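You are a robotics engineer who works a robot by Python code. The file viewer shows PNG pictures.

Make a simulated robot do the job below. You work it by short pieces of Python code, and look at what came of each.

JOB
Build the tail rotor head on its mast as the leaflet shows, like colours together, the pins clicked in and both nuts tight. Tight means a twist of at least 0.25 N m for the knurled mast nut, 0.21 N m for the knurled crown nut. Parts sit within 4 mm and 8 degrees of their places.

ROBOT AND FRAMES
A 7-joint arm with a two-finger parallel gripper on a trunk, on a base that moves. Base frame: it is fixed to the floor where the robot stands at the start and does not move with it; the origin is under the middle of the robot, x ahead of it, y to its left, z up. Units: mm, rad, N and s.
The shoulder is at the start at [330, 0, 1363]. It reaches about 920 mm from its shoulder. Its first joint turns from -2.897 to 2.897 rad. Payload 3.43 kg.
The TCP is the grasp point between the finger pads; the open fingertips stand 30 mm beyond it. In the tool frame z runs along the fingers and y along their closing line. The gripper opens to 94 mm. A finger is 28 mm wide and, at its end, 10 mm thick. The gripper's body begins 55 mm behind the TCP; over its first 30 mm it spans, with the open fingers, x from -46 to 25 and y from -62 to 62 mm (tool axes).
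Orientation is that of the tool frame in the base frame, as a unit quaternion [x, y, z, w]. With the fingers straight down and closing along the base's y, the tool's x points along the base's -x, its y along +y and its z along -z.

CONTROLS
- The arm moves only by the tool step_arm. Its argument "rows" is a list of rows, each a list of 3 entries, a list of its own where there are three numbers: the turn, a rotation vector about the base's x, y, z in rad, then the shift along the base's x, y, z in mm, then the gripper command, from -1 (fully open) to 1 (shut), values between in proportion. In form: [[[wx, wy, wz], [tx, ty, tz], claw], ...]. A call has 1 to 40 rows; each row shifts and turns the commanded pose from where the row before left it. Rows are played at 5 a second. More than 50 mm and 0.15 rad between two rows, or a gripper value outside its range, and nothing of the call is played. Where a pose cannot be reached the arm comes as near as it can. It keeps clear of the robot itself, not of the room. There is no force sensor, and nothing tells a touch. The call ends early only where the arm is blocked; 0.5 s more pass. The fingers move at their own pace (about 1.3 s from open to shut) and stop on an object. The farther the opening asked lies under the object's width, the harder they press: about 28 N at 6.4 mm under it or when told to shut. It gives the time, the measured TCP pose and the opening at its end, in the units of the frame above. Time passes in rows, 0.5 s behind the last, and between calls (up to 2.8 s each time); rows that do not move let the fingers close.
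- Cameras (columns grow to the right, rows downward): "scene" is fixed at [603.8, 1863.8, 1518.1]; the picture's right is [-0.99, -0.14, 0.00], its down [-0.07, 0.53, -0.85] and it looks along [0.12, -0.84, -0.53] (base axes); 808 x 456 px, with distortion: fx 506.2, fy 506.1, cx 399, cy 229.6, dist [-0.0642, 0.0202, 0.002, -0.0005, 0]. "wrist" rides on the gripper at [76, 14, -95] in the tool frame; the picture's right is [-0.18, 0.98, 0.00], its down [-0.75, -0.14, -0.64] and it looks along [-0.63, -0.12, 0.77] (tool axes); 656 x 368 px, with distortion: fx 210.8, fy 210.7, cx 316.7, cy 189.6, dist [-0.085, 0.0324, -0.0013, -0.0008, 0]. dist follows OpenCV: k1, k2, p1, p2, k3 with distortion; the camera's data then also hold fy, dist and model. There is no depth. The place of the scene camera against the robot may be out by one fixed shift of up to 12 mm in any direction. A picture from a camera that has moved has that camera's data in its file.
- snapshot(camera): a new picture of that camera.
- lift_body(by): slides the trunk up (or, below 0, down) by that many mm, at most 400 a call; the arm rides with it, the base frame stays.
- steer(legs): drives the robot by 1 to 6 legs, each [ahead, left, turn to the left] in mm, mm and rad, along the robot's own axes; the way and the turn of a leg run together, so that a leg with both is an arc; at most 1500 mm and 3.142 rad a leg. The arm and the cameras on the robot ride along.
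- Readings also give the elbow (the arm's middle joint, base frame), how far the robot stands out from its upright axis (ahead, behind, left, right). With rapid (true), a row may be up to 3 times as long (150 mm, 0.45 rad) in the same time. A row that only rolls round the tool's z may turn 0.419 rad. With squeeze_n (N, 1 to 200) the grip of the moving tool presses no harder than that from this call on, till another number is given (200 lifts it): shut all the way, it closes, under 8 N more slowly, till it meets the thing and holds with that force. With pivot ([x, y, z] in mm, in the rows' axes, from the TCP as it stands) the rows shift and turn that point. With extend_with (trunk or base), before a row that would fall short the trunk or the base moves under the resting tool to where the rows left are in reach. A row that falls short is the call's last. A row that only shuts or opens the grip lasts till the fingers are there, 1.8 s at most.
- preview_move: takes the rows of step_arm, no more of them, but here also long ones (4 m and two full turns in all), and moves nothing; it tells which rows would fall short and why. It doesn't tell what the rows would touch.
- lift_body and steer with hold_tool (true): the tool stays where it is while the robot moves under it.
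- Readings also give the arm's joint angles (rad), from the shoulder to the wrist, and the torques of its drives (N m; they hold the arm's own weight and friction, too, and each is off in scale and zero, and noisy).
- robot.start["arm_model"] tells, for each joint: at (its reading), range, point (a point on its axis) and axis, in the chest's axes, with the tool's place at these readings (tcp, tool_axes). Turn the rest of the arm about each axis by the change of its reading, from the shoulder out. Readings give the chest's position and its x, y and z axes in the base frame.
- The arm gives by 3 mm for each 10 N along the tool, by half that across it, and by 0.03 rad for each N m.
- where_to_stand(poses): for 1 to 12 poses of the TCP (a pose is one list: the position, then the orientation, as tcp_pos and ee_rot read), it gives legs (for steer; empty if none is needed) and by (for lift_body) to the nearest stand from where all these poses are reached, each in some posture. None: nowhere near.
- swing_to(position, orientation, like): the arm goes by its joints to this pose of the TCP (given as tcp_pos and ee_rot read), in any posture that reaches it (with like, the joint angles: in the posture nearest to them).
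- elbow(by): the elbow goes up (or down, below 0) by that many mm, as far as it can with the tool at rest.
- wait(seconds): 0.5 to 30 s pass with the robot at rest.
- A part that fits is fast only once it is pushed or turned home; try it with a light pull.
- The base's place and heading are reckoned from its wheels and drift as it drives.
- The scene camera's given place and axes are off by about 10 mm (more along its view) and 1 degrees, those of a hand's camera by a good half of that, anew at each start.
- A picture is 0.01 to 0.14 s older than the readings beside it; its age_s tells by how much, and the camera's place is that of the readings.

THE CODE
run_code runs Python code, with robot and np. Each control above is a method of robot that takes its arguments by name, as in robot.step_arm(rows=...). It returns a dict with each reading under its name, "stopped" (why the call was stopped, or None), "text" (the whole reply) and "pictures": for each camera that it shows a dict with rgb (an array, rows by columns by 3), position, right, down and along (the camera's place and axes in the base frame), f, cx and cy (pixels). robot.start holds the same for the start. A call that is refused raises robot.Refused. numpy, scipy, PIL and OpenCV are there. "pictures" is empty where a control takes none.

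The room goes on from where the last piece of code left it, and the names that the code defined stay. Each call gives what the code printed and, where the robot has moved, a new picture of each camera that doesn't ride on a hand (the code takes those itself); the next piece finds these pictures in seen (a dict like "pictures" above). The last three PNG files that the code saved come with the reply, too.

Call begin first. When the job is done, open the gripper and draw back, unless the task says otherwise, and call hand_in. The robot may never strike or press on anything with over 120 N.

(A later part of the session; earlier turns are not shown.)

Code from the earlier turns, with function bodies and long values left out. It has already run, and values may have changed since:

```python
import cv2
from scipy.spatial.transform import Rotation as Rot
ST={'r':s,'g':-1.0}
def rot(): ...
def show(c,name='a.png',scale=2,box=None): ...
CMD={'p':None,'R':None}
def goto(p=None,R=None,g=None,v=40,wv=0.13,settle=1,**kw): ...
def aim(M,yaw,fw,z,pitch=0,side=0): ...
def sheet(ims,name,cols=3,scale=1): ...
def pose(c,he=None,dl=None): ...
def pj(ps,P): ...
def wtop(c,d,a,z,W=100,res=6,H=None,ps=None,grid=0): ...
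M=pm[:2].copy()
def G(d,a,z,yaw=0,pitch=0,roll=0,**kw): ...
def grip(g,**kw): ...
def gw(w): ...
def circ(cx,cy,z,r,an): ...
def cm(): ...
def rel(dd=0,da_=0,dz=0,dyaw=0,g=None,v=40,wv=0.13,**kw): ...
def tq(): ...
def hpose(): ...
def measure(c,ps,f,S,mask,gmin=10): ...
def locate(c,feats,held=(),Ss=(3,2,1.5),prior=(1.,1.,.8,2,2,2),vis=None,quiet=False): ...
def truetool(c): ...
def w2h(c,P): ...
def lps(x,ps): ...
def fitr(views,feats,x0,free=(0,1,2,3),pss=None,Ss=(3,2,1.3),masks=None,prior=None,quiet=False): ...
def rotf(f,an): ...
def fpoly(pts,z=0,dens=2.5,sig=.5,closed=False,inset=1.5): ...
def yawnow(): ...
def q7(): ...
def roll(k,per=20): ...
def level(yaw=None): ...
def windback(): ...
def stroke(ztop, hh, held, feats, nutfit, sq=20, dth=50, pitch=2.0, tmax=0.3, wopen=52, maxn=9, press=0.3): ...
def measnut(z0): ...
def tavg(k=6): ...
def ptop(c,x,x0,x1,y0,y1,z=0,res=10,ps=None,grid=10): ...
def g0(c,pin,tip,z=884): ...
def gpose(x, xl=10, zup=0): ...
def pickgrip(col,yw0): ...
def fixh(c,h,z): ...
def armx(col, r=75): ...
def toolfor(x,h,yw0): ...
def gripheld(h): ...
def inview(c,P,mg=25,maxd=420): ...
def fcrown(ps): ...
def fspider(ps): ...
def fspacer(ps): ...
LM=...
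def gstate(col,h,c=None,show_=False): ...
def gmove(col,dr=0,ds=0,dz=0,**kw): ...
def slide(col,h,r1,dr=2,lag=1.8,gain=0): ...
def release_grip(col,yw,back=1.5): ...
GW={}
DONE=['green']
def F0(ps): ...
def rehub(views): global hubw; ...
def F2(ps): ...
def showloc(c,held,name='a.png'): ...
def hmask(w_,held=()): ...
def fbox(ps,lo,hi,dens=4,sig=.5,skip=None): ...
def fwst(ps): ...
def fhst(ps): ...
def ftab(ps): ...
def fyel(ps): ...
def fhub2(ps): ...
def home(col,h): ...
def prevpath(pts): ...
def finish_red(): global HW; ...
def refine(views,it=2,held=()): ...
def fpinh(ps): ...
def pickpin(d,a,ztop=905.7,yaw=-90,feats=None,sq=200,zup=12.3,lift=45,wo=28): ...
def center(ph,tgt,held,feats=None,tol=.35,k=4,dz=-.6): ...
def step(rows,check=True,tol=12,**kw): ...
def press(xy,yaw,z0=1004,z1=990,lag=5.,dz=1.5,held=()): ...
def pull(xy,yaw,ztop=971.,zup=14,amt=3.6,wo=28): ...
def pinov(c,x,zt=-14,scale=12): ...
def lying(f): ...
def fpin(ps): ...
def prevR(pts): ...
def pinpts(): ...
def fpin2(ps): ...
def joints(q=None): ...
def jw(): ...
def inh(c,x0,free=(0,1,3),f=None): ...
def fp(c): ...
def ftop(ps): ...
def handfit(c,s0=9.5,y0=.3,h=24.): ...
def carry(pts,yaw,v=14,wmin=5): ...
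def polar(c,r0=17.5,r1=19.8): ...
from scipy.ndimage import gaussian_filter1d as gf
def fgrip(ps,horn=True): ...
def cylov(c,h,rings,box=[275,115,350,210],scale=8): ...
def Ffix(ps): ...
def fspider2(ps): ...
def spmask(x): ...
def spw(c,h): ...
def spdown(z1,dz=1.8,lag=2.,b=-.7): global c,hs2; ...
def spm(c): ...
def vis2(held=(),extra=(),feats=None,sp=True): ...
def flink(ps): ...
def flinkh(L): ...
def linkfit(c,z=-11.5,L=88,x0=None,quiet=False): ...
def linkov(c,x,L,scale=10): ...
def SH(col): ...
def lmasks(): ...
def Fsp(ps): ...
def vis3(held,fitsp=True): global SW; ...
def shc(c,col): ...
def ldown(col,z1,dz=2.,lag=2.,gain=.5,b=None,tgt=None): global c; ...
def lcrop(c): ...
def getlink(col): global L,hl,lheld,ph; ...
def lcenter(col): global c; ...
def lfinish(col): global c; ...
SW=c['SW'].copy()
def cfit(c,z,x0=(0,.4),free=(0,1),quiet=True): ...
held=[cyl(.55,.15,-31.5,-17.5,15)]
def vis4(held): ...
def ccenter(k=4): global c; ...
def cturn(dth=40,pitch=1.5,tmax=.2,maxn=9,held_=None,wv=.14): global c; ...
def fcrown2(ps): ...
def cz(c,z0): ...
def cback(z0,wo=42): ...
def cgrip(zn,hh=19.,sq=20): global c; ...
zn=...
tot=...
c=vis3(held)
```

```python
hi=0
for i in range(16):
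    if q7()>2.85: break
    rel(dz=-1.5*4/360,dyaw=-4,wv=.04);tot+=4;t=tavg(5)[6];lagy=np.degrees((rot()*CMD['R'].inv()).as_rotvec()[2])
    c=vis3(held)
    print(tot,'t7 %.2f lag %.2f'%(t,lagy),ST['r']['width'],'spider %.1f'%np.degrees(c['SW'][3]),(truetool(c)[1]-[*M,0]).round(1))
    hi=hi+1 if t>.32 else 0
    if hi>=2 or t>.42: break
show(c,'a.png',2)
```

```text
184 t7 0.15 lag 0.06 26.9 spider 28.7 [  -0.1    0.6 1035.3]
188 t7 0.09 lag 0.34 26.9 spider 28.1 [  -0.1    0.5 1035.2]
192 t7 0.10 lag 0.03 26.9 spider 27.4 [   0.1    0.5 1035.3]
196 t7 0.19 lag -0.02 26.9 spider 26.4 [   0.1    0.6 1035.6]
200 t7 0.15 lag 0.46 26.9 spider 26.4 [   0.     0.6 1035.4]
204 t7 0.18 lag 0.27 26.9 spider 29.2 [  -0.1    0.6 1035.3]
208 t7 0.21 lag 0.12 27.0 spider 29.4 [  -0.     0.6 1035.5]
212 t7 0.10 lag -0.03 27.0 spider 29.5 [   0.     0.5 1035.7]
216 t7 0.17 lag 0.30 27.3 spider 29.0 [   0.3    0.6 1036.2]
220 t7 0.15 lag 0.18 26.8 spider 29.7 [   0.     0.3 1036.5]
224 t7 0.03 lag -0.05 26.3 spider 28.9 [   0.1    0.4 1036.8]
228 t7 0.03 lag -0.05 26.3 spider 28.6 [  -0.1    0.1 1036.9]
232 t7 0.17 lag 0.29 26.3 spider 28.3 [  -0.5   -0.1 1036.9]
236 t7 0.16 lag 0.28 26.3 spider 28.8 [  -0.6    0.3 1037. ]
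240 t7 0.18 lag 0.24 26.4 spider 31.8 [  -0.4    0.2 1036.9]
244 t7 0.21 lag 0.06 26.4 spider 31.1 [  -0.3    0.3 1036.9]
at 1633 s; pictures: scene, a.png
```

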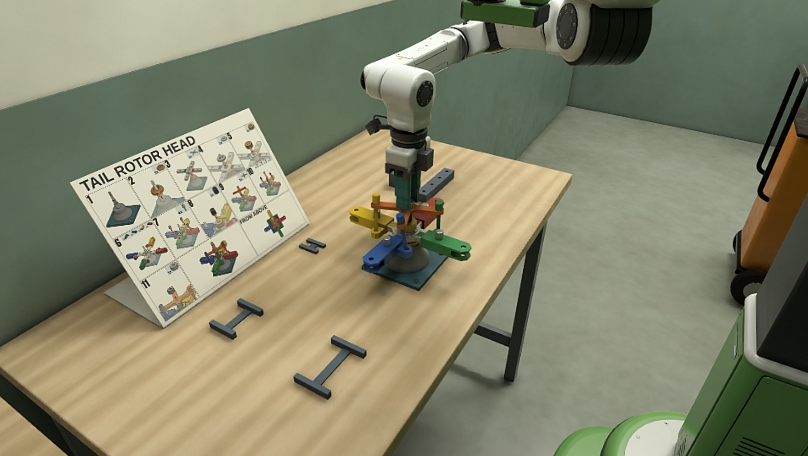

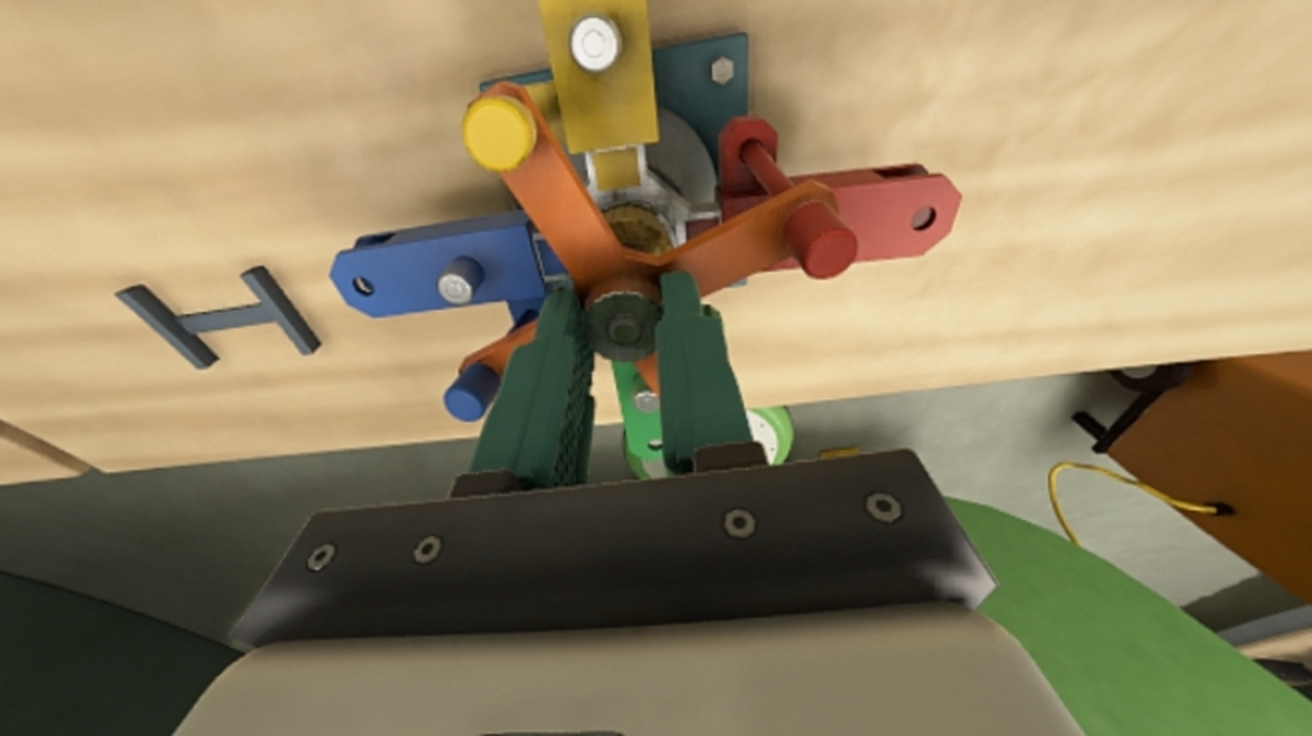

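```python
grip(gw(44));rel(dz=1100-cm()[2],v=12,g=gw(80))
vs=[]
for y in (-170,-110,-50,10):
    goto(*aim(M,y,30,1100),g=gw(80),wv=.145);vs.append(vis2([],[],Fsp,sp=False))
sheet([wtop(k,*M,1004.2,180,5) for k in vs],'a.png',cols=2)
show(seen['scene'],'b.png',7,box=[335,165,485,295])
```

```text
at 1643 s; pictures: scene, a.png, b.png
```

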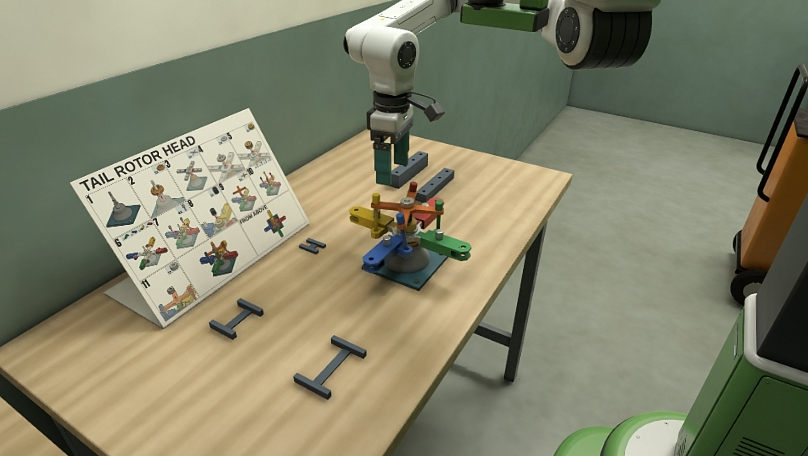

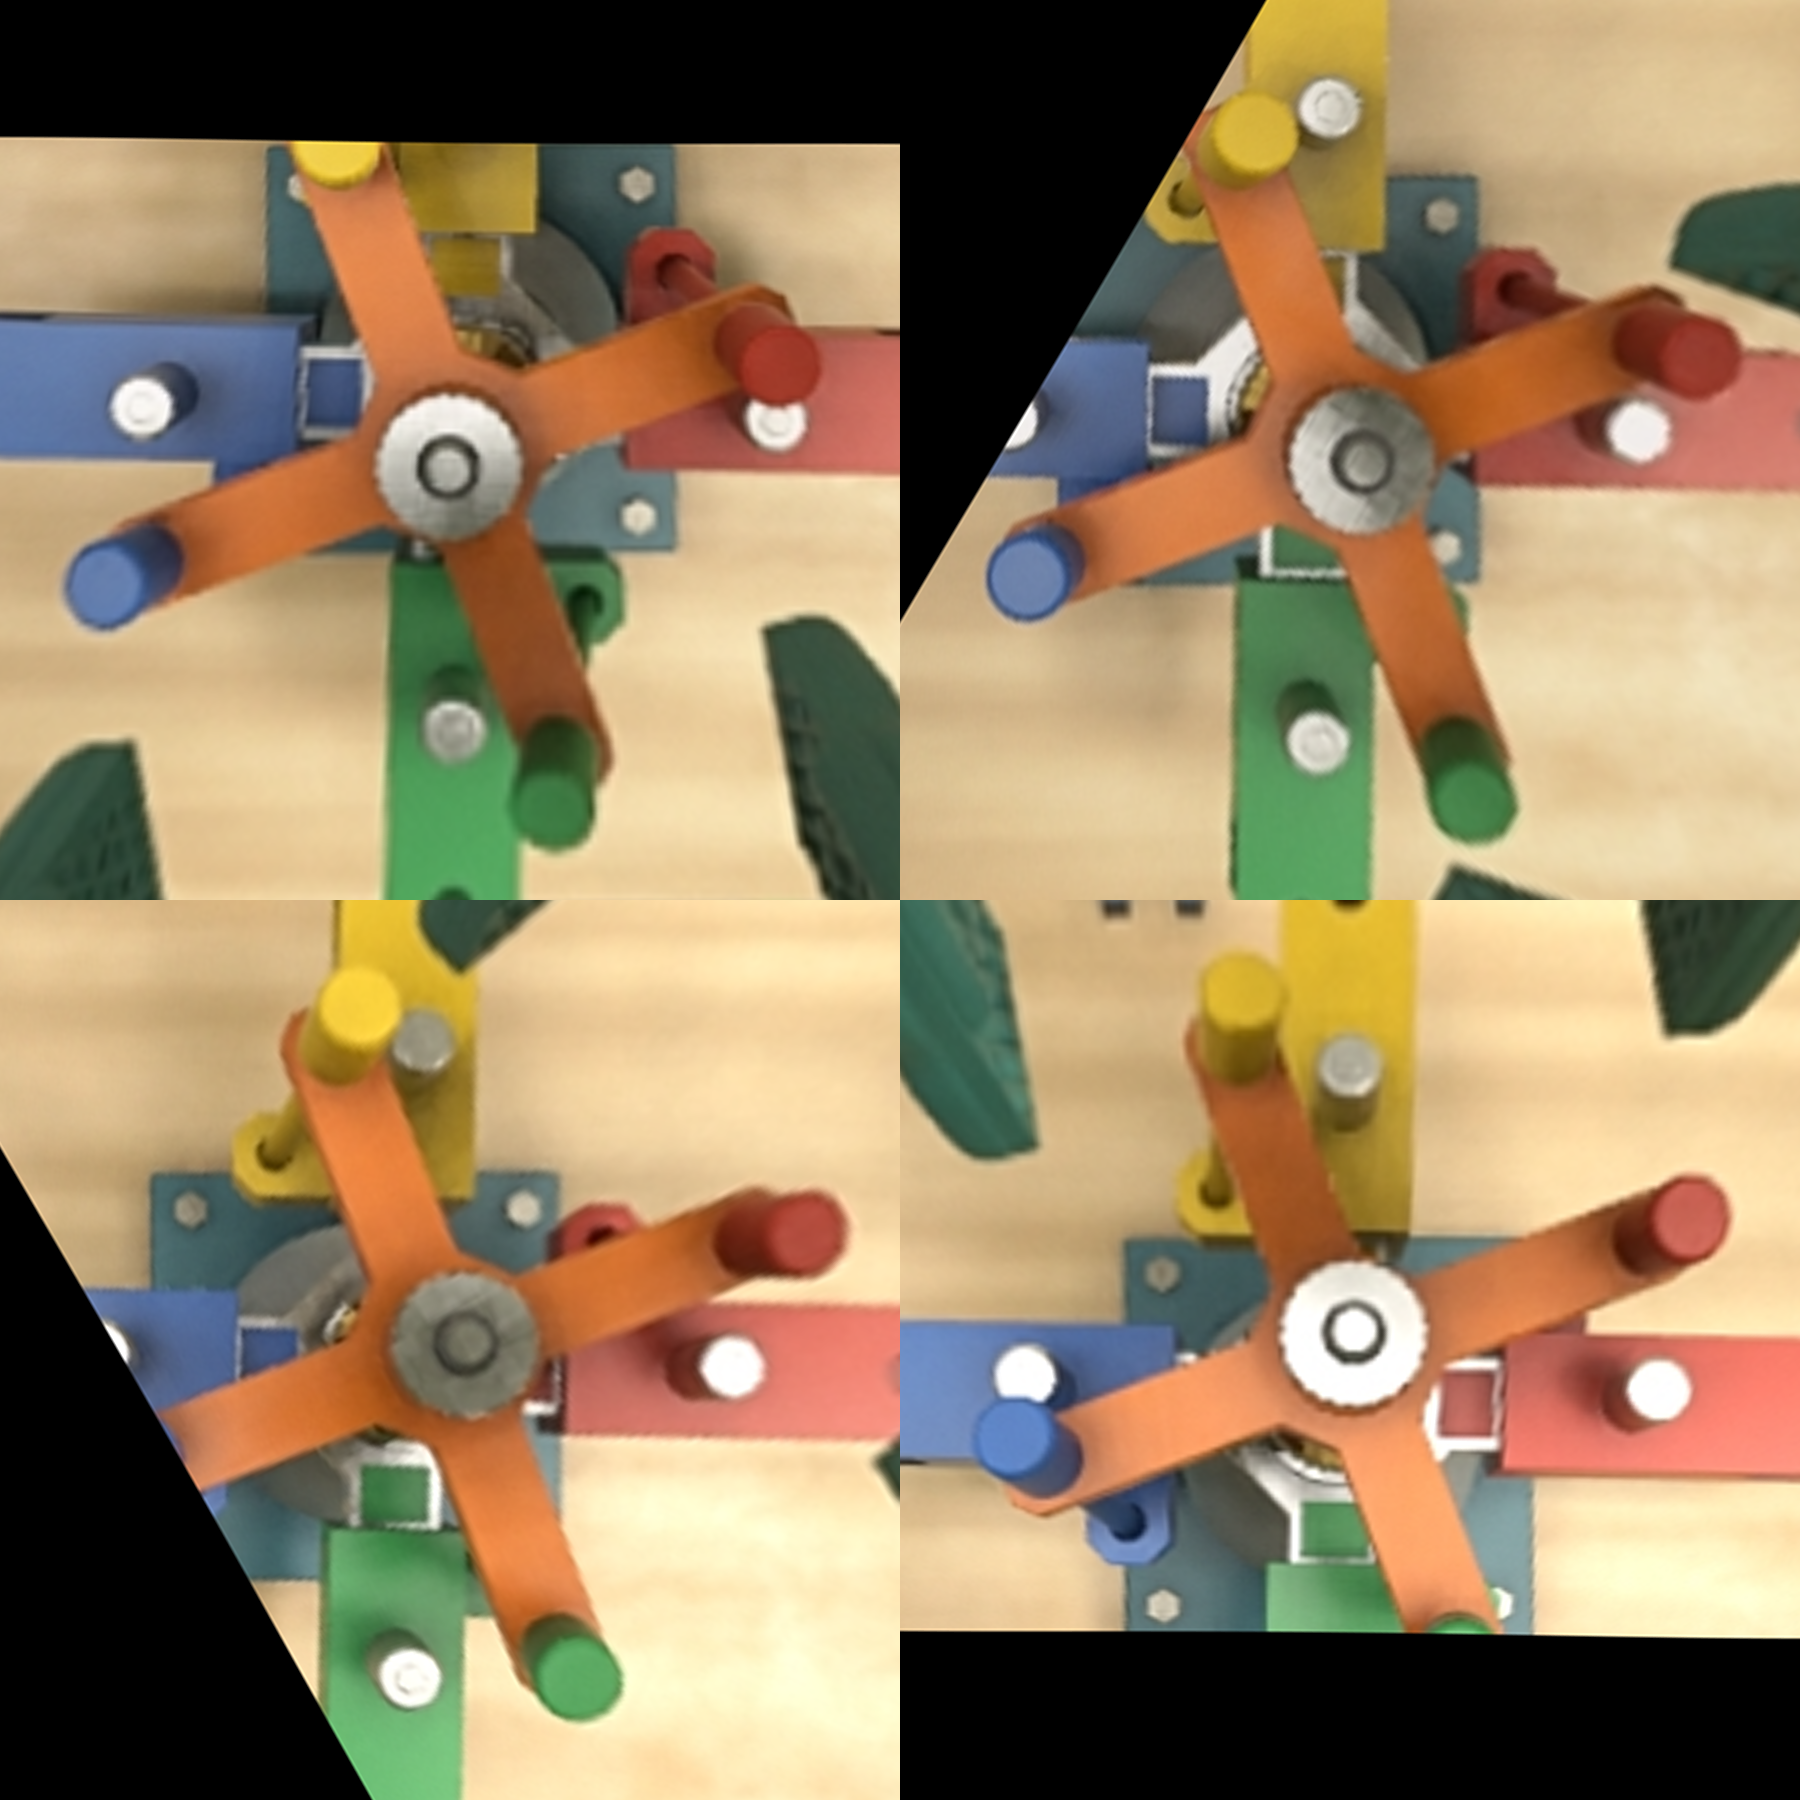

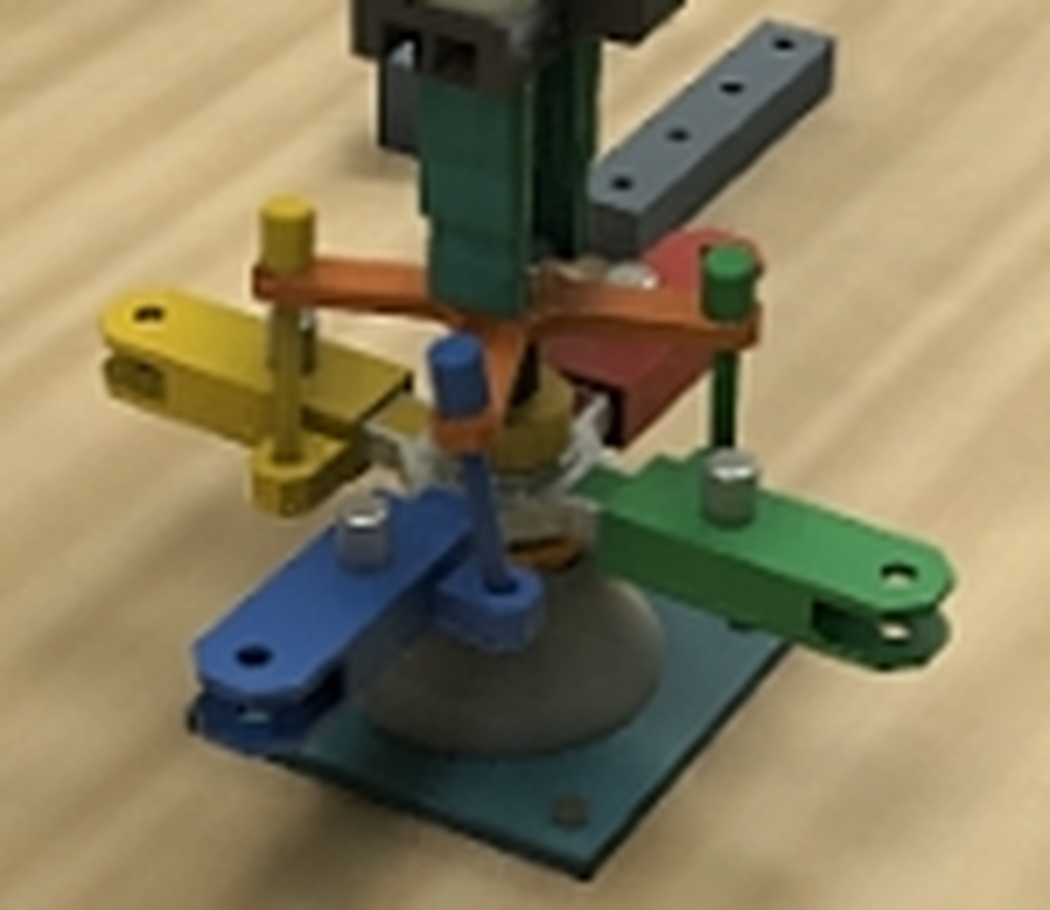

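```python
def fspider3(ps):
    o=[]
    for k in range(4):
        o+=[rotf(g,k*np.pi/2) for g in fpoly([(20,9),(52,9)],dens=2.5,sig=.5)+fpoly([(20,-9),(52,-9)],dens=2.5,sig=.5)]
    return o
def spyaw(views,y0,Ss=(5,3,2,1.3)):
    best=None
    x=fitr(views,fspider3,[*M,1004.2,np.radians(y0)],free=(3,),Ss=Ss,quiet=True);x=fitr(views,fspider3,x,free=(0,1,3),Ss=(2,1.3),quiet=True)
    return x
SW=spyaw(vs,21);print(SW[:2]-M,np.degrees(SW[3]));LM['spider']=(fspider3,SW)
for k in vs:
    ex=[np.array([w2h(k,p) for p in P]) for P in spmask(SW)];ex=[P for P in ex if (((P-hpose()[1])@hpose()[0])[:,2]>8).all()]
    locate(k,Fsp,ex,quiet=True,prior=(1.2,1.2,1.2,2,2,2))
for col in DONE: x=fitr(vs,fgrip,GW[col],free=(0,1,3),Ss=(2,1.3),quiet=True);print(col,(x-GW[col])[:2].round(2),np.degrees(x[3]-GW[col][3]).round(2))
print('nut',fitr(vs,fcrown2,[*M,1016.2],free=(0,1,2),Ss=(2,1.3)))
def armpose(y,r=36.): return M+r*np.array([np.cos(np.radians(y)),np.sin(np.radians(y))])
ys=np.degrees(SW[3])
G(*(armpose(ys)+[-1.5,0]),1075,ys,g=gw(36),v=15);G(*(armpose(ys)+[-1.5,0]),1040,ys,v=10)
c=vis2([],[],Fsp);print(truetool(c)[1]-[*armpose(ys),0]);show(c,'a.png',2)
```

```text
[0.044 0.561] 20.794239662252004
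green [0.03 0.08] 0.08
blue [0.07 0.04] 0.06
yellow [-0.05 -0.27] 0.3
red [0.01 0.07] -0.14
fit [ 199.38  653.5  1016.21] [0. 0. 0.] med 0.37 n 129
nut [ 199.381  653.498 1016.207    0.       0.       0.   ]
[  -0.04     0.253 1038.848]
at 1645 s; pictures: scene, a.png
```

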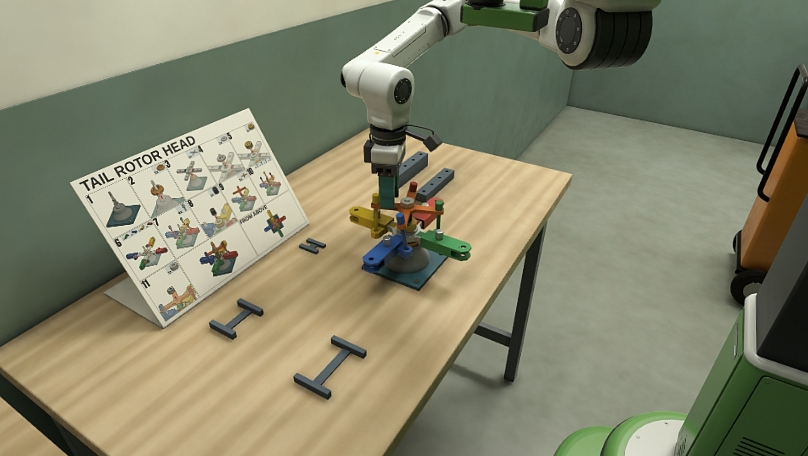

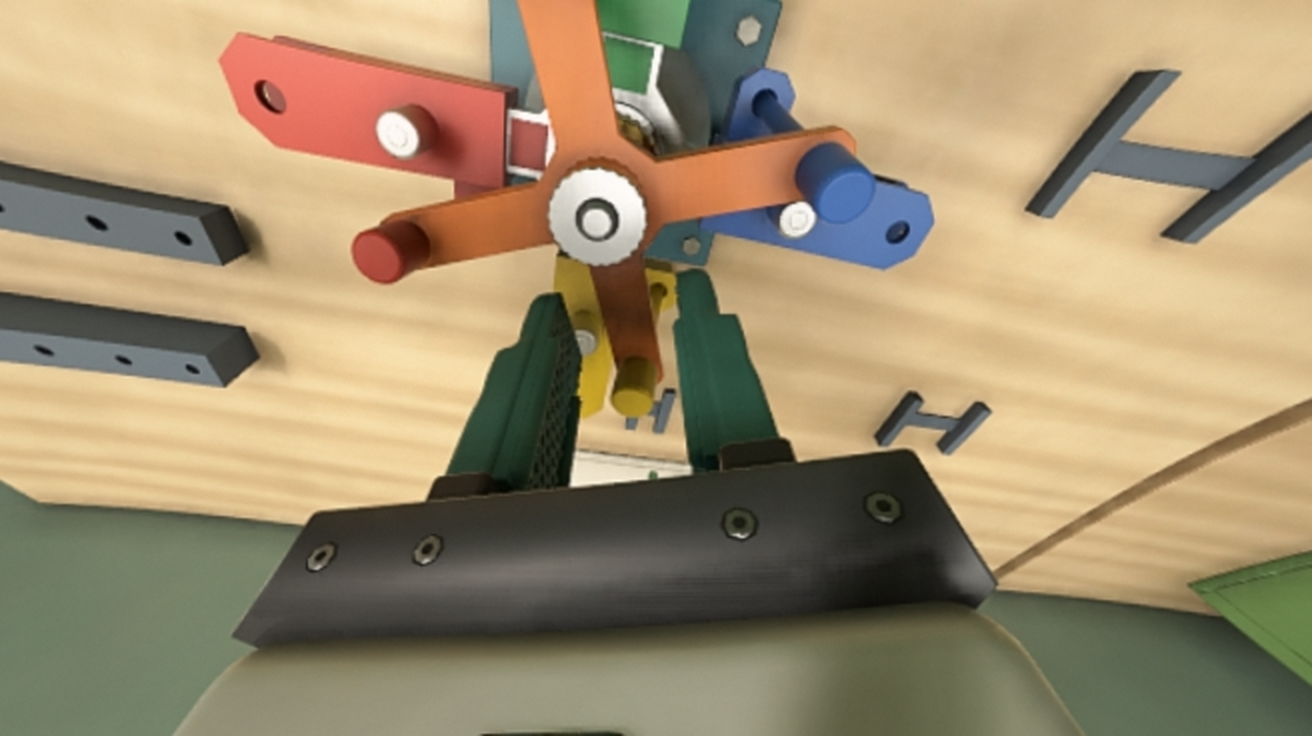

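```python
def knurl(c,z=1016.2,N=None):
    an=np.radians(np.arange(0,360,1.));ps=pose(c);rs=np.arange(12.6,14.9,.25);im=c['rgb'].astype('f4');b=im[...,2]
    pr=np.mean([cv2.remap(b,*[v[None].astype('f4') for v in pj(ps,circ(*M,z,r,an)).T],cv2.INTER_CUBIC)[0] for r in rs],0)
    pr=pr-gf(pr,8,mode='wrap');F=np.fft.rfft(pr)
    if N is None: k=np.argsort(-abs(F))[:4];return [(int(i),round(float(abs(F[i]))),round(float(-np.degrees(np.angle(F[i]))/i),2)) for i in k]
    return round(float(-np.degrees(np.angle(F[N]))/N),2),round(float(abs(F[N])))
rel(dz=-18,v=5);c=vis2([],[],Fsp);print(truetool(c)[1]-[*armpose(ys),0],knurl(c))
print('w',grip(1,squeeze_n=15));c=vis2([],[],Fsp);print(knurl(c));K0=c
def arot(dy):
    v=cm()[:2]-(M+[-1.5,0]);Q=Rot.from_rotvec([0,0,np.radians(dy)]);d=Q.apply([*v,0])[:2]-v;rel(d[0],d[1],0,dyaw=dy,wv=.03)
for i in range(3):
    arot(2.);SW[3]+=np.radians(2);c=vis2([],[],Fsp);SW=spyaw([c],np.degrees(SW[3]),Ss=(4,2,1.3));print('spider %.2f'%np.degrees(SW[3]),(SW[:2]-M).round(1),'t7 %.2f'%tavg(3)[6],ST['r']['width'],knurl(c))
sheet([wtop(k,*M,1016.2,44,18) for k in (K0,c)],'a.png',cols=2);show(c,'b.png',2)
```

```text
[  -1.061    0.161 1020.523] [(24, 1637, 4.57), (23, 821, -2.77), (25, 368, 7.17), (18, 311, -7.93)]
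w 17.7
[(24, 1898, 4.52), (23, 866, -2.77), (15, 358, -1.48), (11, 335, 15.26)]
spider 21.89 [-0.2  0.5] t7 -0.15 17.7 [(24, 1703, 5.76), (23, 853, -1.77), (25, 545, 5.9), (22, 412, 5.84)]
spider 23.43 [-0.3  0.6] t7 -0.21 17.7 [(24, 1922, 7.3), (23, 865, -0.46), (25, 395, 6.79), (11, 319, 14.31)]
spider 25.72 [-0.2  0. ] t7 -0.22 17.7 [(24, 2064, -5.59), (23, 791, 2.65), (22, 390, -7.07), (19, 267, -6.14)]
at 1652 s; pictures: scene, a.png, b.png
```

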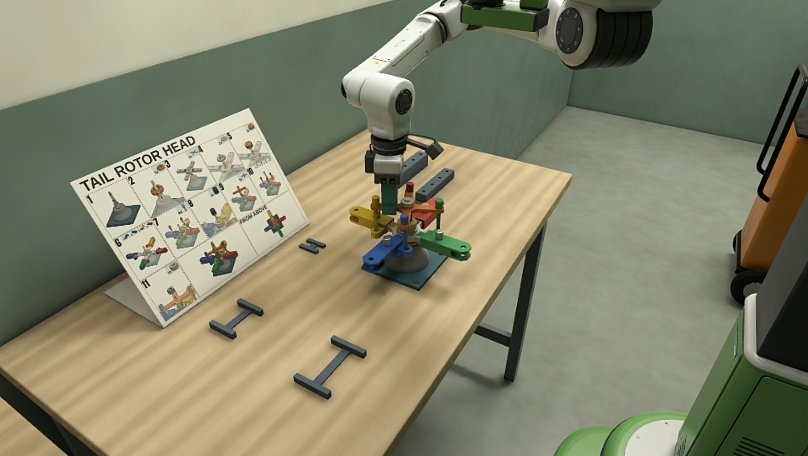

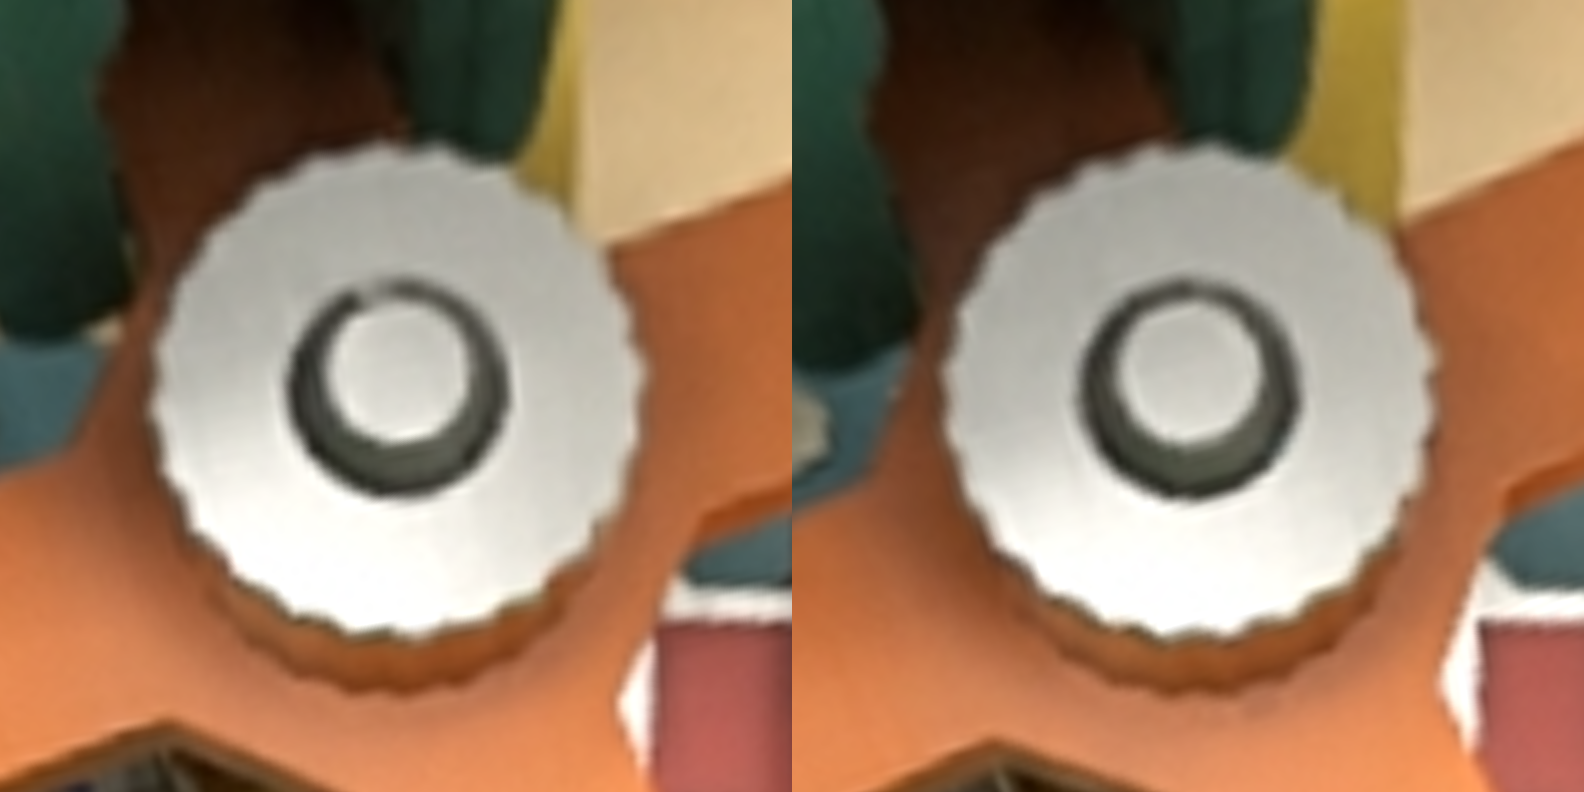

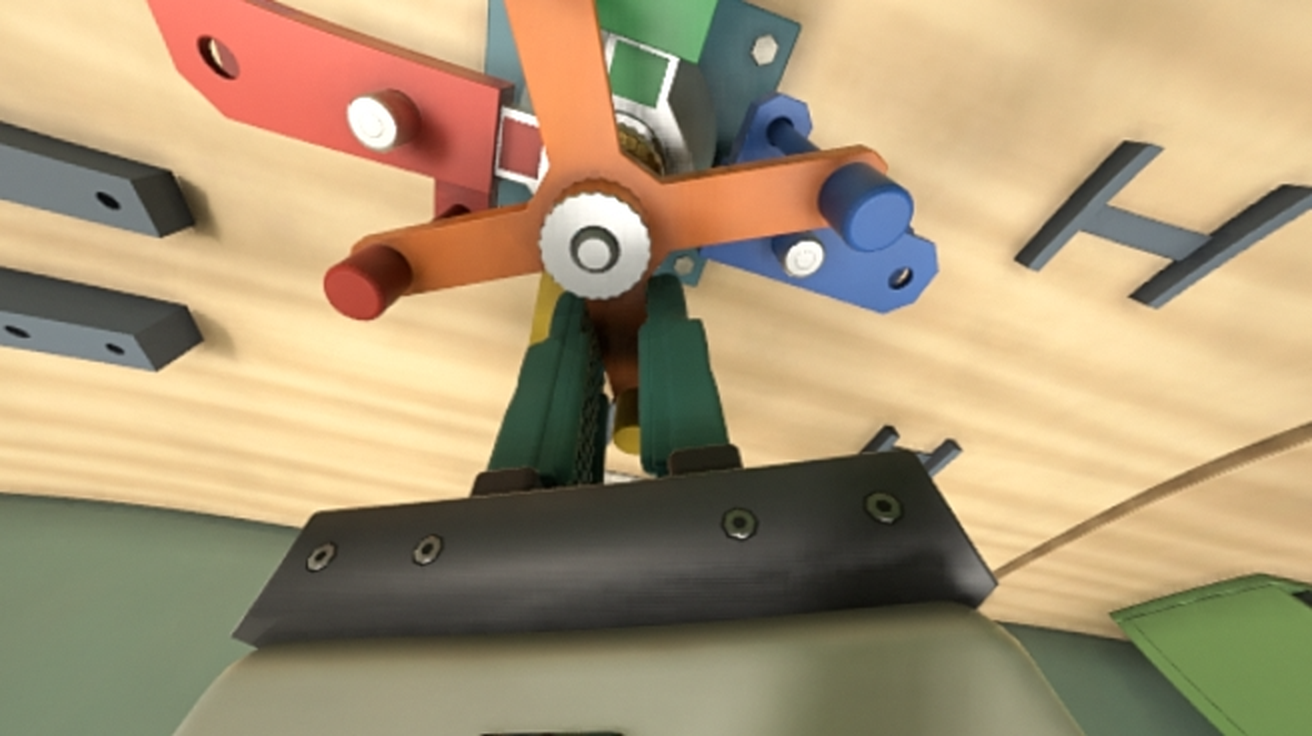

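```python
kn=9.41
def ktrack(c):
    global kn
    p,a=knurl(c,N=24);kn=kn+(p-kn+7.5)%15-7.5;return round(kn,2),a
while np.degrees(SW[3])<32.2:
    arot(2.);SW[3]+=np.radians(2);c=vis2([],[],Fsp);SW=spyaw([c],np.degrees(SW[3]),Ss=(4,2,1.3));print('spider %.2f'%np.degrees(SW[3]),(SW[:2]-M).round(1),'t7 %.2f'%tavg(3)[6],ST['r']['width'],ktrack(c))
arot(-.6);grip(gw(40));c=vis2([],[],Fsp);SW=spyaw([c],np.degrees(SW[3]),Ss=(4,2,1.3));print('spider %.2f'%np.degrees(SW[3]),ktrack(c))
rel(dz=1062-cm()[2],v=10);Yf=kn-6.95+1.;Yf=Yf+30*np.floor((62-Yf)/30);print(Yf)
G(M[0]-2.2,M[1]-.1,1062,Yf,v=10,wv=.12);G(M[0]-2.2,M[1]-.1,1037,Yf,v=6)
c=vis2([],[],Fsp);print(truetool(c)[1]-[*M,0],q7(),ktrack(c));show(c,'b.png',2)
```

```text
spider 27.92 [-0.2  0.7] t7 -0.20 17.7 (11.25, 1610)
spider 29.40 [-0.3  0.6] t7 -0.23 17.7 (12.81, 1869)
spider 31.57 [-0.1  0.2] t7 -0.21 17.7 (14.74, 1834)
spider 33.32 [-0.2  0.3] t7 -0.32 17.7 (16.5, 2047)
spider 34.16 (17.39, 1881)
41.44
[  -0.542   -0.299 1036.667] -2.391 (17.06, 381)
at 1664 s; pictures: scene, b.png
```

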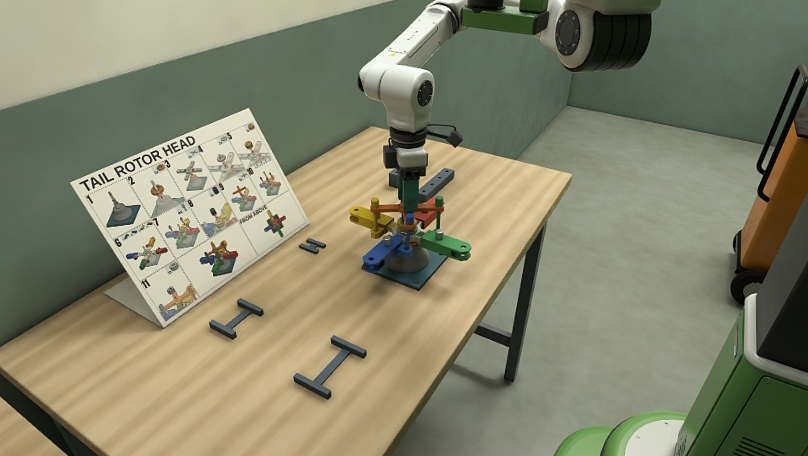

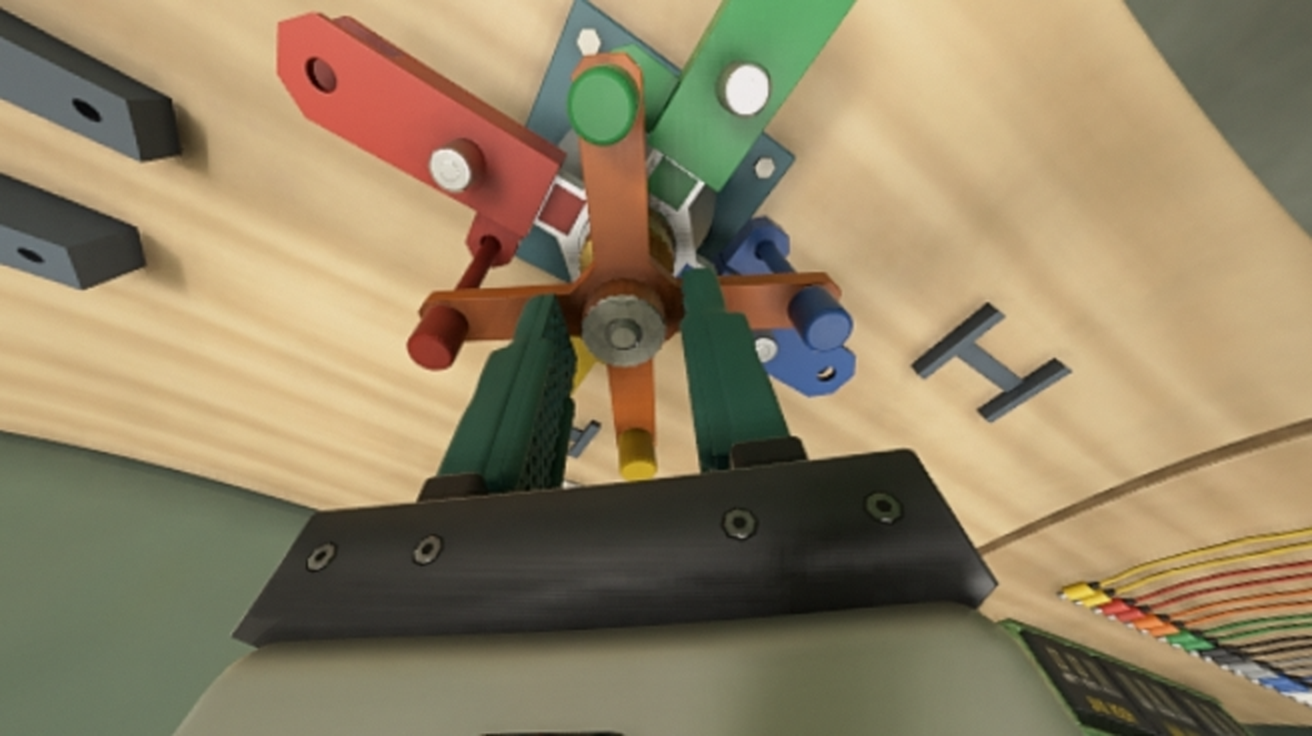

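```python
rel(.3,.2,-1.6);print('w',grip(1,squeeze_n=200),'t7 %.2f'%tavg(6)[6])
def sptrack(c,guess=0.):
    global SW
    m=hmask(c['w'],held);best=None
    x=fitr([c],fspider3,[*M,1004.2,SW[3]+np.radians(guess)],free=(3,),masks=[m],Ss=(4,2.5,1.3),quiet=True);SW=x;return round(float(np.degrees(x[3])),2)
def twist(N,d=2.,tmax=.4,k=5):
    global c,tot
    for i in range(N):
        if q7()>2.85: print('wrist end');break
        rel(dz=-1.5*d/360,dyaw=-d,wv=.04);tot+=d;t=tavg(k)[6];c=vis2(held,[],Fsp);s=sptrack(c,-min(d,2)/2)
        Rt,p=truetool(c);x_=Rt.apply([-1,0,0])
        print('%.0f t7 %.2f'%(tot,t),'w',ST['r']['width'],'spider',s,'tool %.1f'%np.degrees(np.arctan2(x_[1],x_[0])),(p-[*M,0]).round(1))
        if t>tmax: break
tot=0;twist(10,2.);show(c,'b.png',2)
```

```text
w 26.8 t7 0.01
2 t7 0.13 w 26.8 spider 32.92 tool 39.7 [   0.    -0.5 1034.8]
4 t7 0.15 w 26.8 spider 32.28 tool 37.8 [   0.    -0.5 1034.8]
6 t7 0.21 w 26.9 spider 31.51 tool 35.6 [  -0.1   -0.5 1034.8]
8 t7 0.15 w 26.9 spider 30.55 tool 33.6 [  -0.1   -0.4 1034.9]
10 t7 0.16 w 26.9 spider 29.89 tool 31.6 [   0.1   -0.3 1034.8]
12 t7 0.14 w 26.9 spider 29.15 tool 29.5 [   0.4   -0.2 1034.9]
14 t7 0.16 w 26.9 spider 28.52 tool 27.6 [   0.6   -0.1 1034.9]
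16 t7 0.15 w 27.0 spider 27.94 tool 25.6 [   0.8    0.1 1034.9]
18 t7 0.16 w 27.1 spider 27.58 tool 23.7 [   0.7    0.  1034.8]
20 t7 0.10 w 27.0 spider 27.12 tool 21.6 [   0.4   -0.1 1034.9]
at 1684 s; pictures: scene, b.png
```

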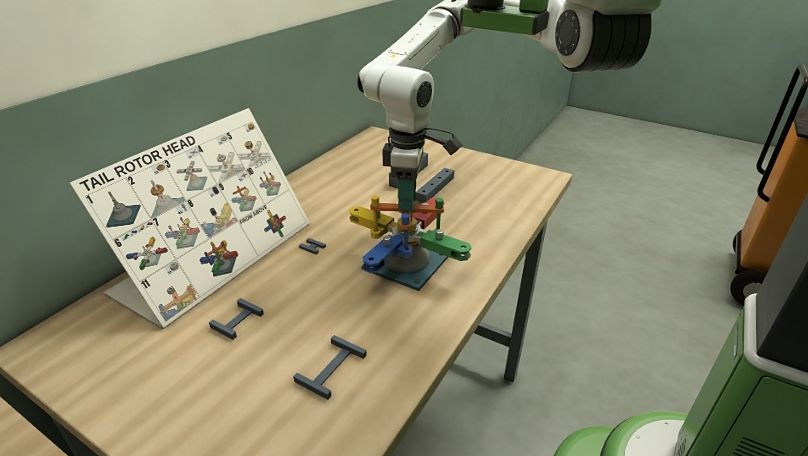

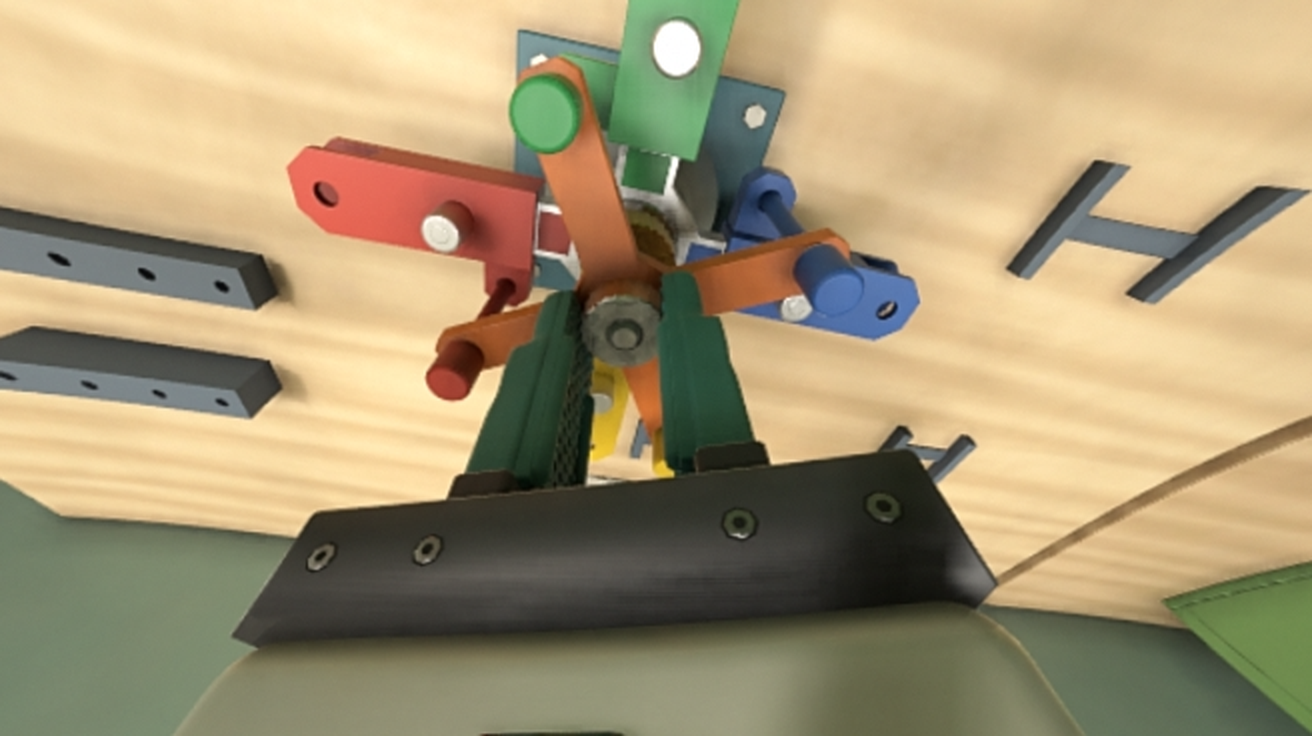

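```python
cprev=K0
grip(gw(44));c0=vis2([],[],Fsp);print(knurl(c0));rel(dz=1062-cm()[2],v=10)
G(*(armpose(27)+[-1.5,0]),1062,27,v=10);G(*(armpose(27)+[-1.5,0]),1040,27,v=10);c=vis2([],[],Fsp);SW=spyaw([c],27,Ss=(4,2,1.3));print(np.degrees(SW[3]),knurl(c))
def tex(k):
    im=wtop(k,*M,1016.2,36,16).astype('f4').mean(2);d=im-cv2.GaussianBlur(im,(0,0),14);return np.clip(128+d*14,0,255).astype('u1')[...,None].repeat(3,2)
sheet([tex(k) for k in (vs[2],K0,c0,c)]+[wtop(k,*M,1016.2,36,16) for k in (vs[2],K0,c0,c)],'a.png',cols=4,scale=.8)
```

```text
[(24, 667, 4.5), (18, 425, 1.53), (23, 369, -3.9), (19, 363, -7.85)]
27.25694521422499 [(24, 1994, 5.43), (23, 706, -2.7), (25, 392, 6.14), (30, 217, -0.4)]
at 1689 s; pictures: scene, a.png
```

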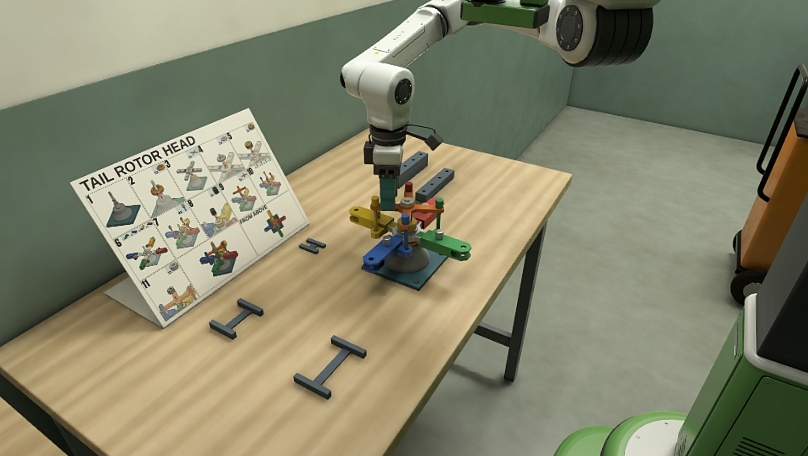

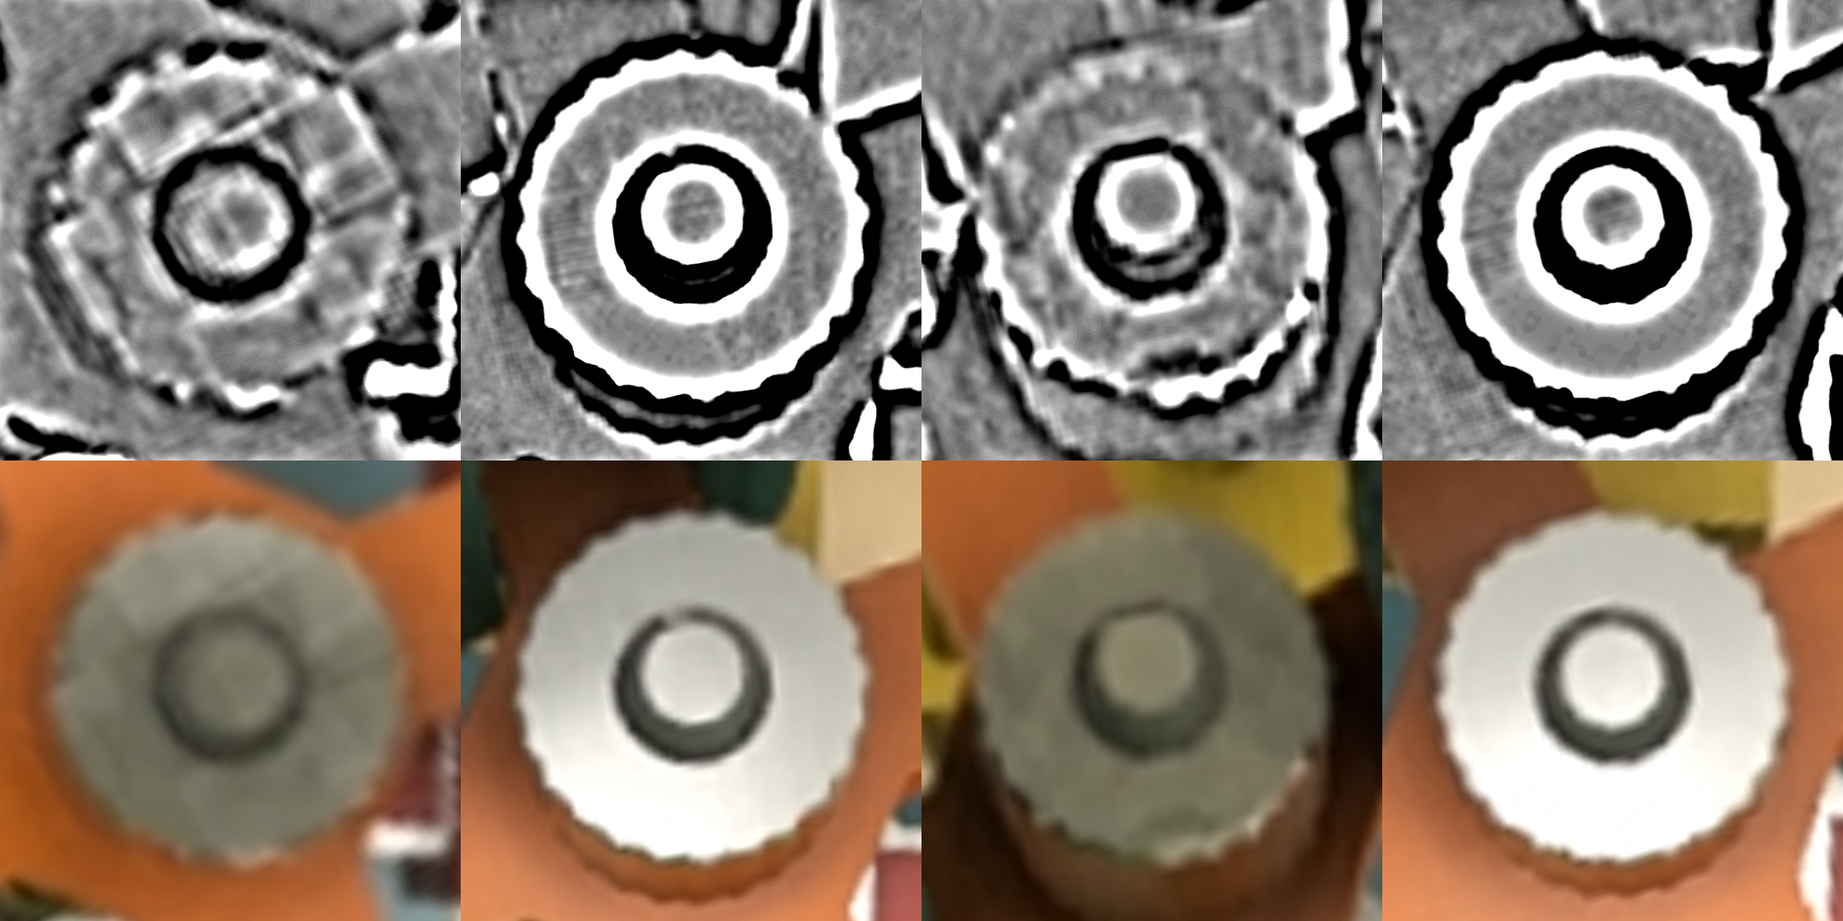

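```python
kn=5.43
def nutgrip(Yf):
    global c
    rel(dz=max(0,1062-cm()[2]),v=10,g=gw(42));G(M[0]-1.9,M[1]+.1,1062,Yf,v=10,wv=.14);G(M[0]-1.9,M[1]+.1,1037,Yf,v=7)
    c=vis2([],[],Fsp);p=truetool(c)[1];er=np.r_[M,1035.]-p;rel(*er[:2]*.8,er[2])
    w=grip(1,squeeze_n=200);c=vis2(held,[],Fsp);print('grip',w,(truetool(c)[1]-[*M,0]).round(1),'spider',sptrack(c),'q7',q7())
def quick(d,rows=1):
    global c
    r=[[[0,0,-np.radians(d/rows)],[0,0,0],1]]*rows;step(r);t0=tq()[6];w0=ST['r']['width'];t=tavg(4)[6]
    c=vis2(held,[],Fsp);m=hmask(c['w'],held);best=None
    for g in np.arange(0,-min(d,16)-.1,-1.):
        x=np.array([*M,1004.2,SW[3]+np.radians(g),0,0]);l=lps(x,pose(c));sc=0
        for f in fspider3(l):
            P,U,N,sg=measure(c,l,f,1.2,m);sc+=(np.abs(((pj(l,P)-U)*N).sum(1))<.8).sum() if len(P) else 0
        if best is None or sc>best[0]: best=(sc,g)
    s=sptrack(c,best[1]);print('turn',d,'t7 first %.2f avg %.2f'%(t0,t),'w',w0,ST['r']['width'],'spider',s,'(score %d)'%best[0],'yaw %.1f'%yawnow())
    return t
nutgrip(64.)
quick(8);quick(8);show(c,'b.png',2)
```

```text
grip 26.5 [   0.1   -0.3 1035.9] spider 27.19 q7 -2.779
turn 8 t7 first 0.32 avg 0.26 w 26.5 26.5 spider 26.4 (score 54) yaw 56.0
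turn 8 t7 first 0.31 avg 0.19 w 26.4 26.4 spider 25.47 (score 61) yaw 48.0
at 1697 s; pictures: scene, b.png
```

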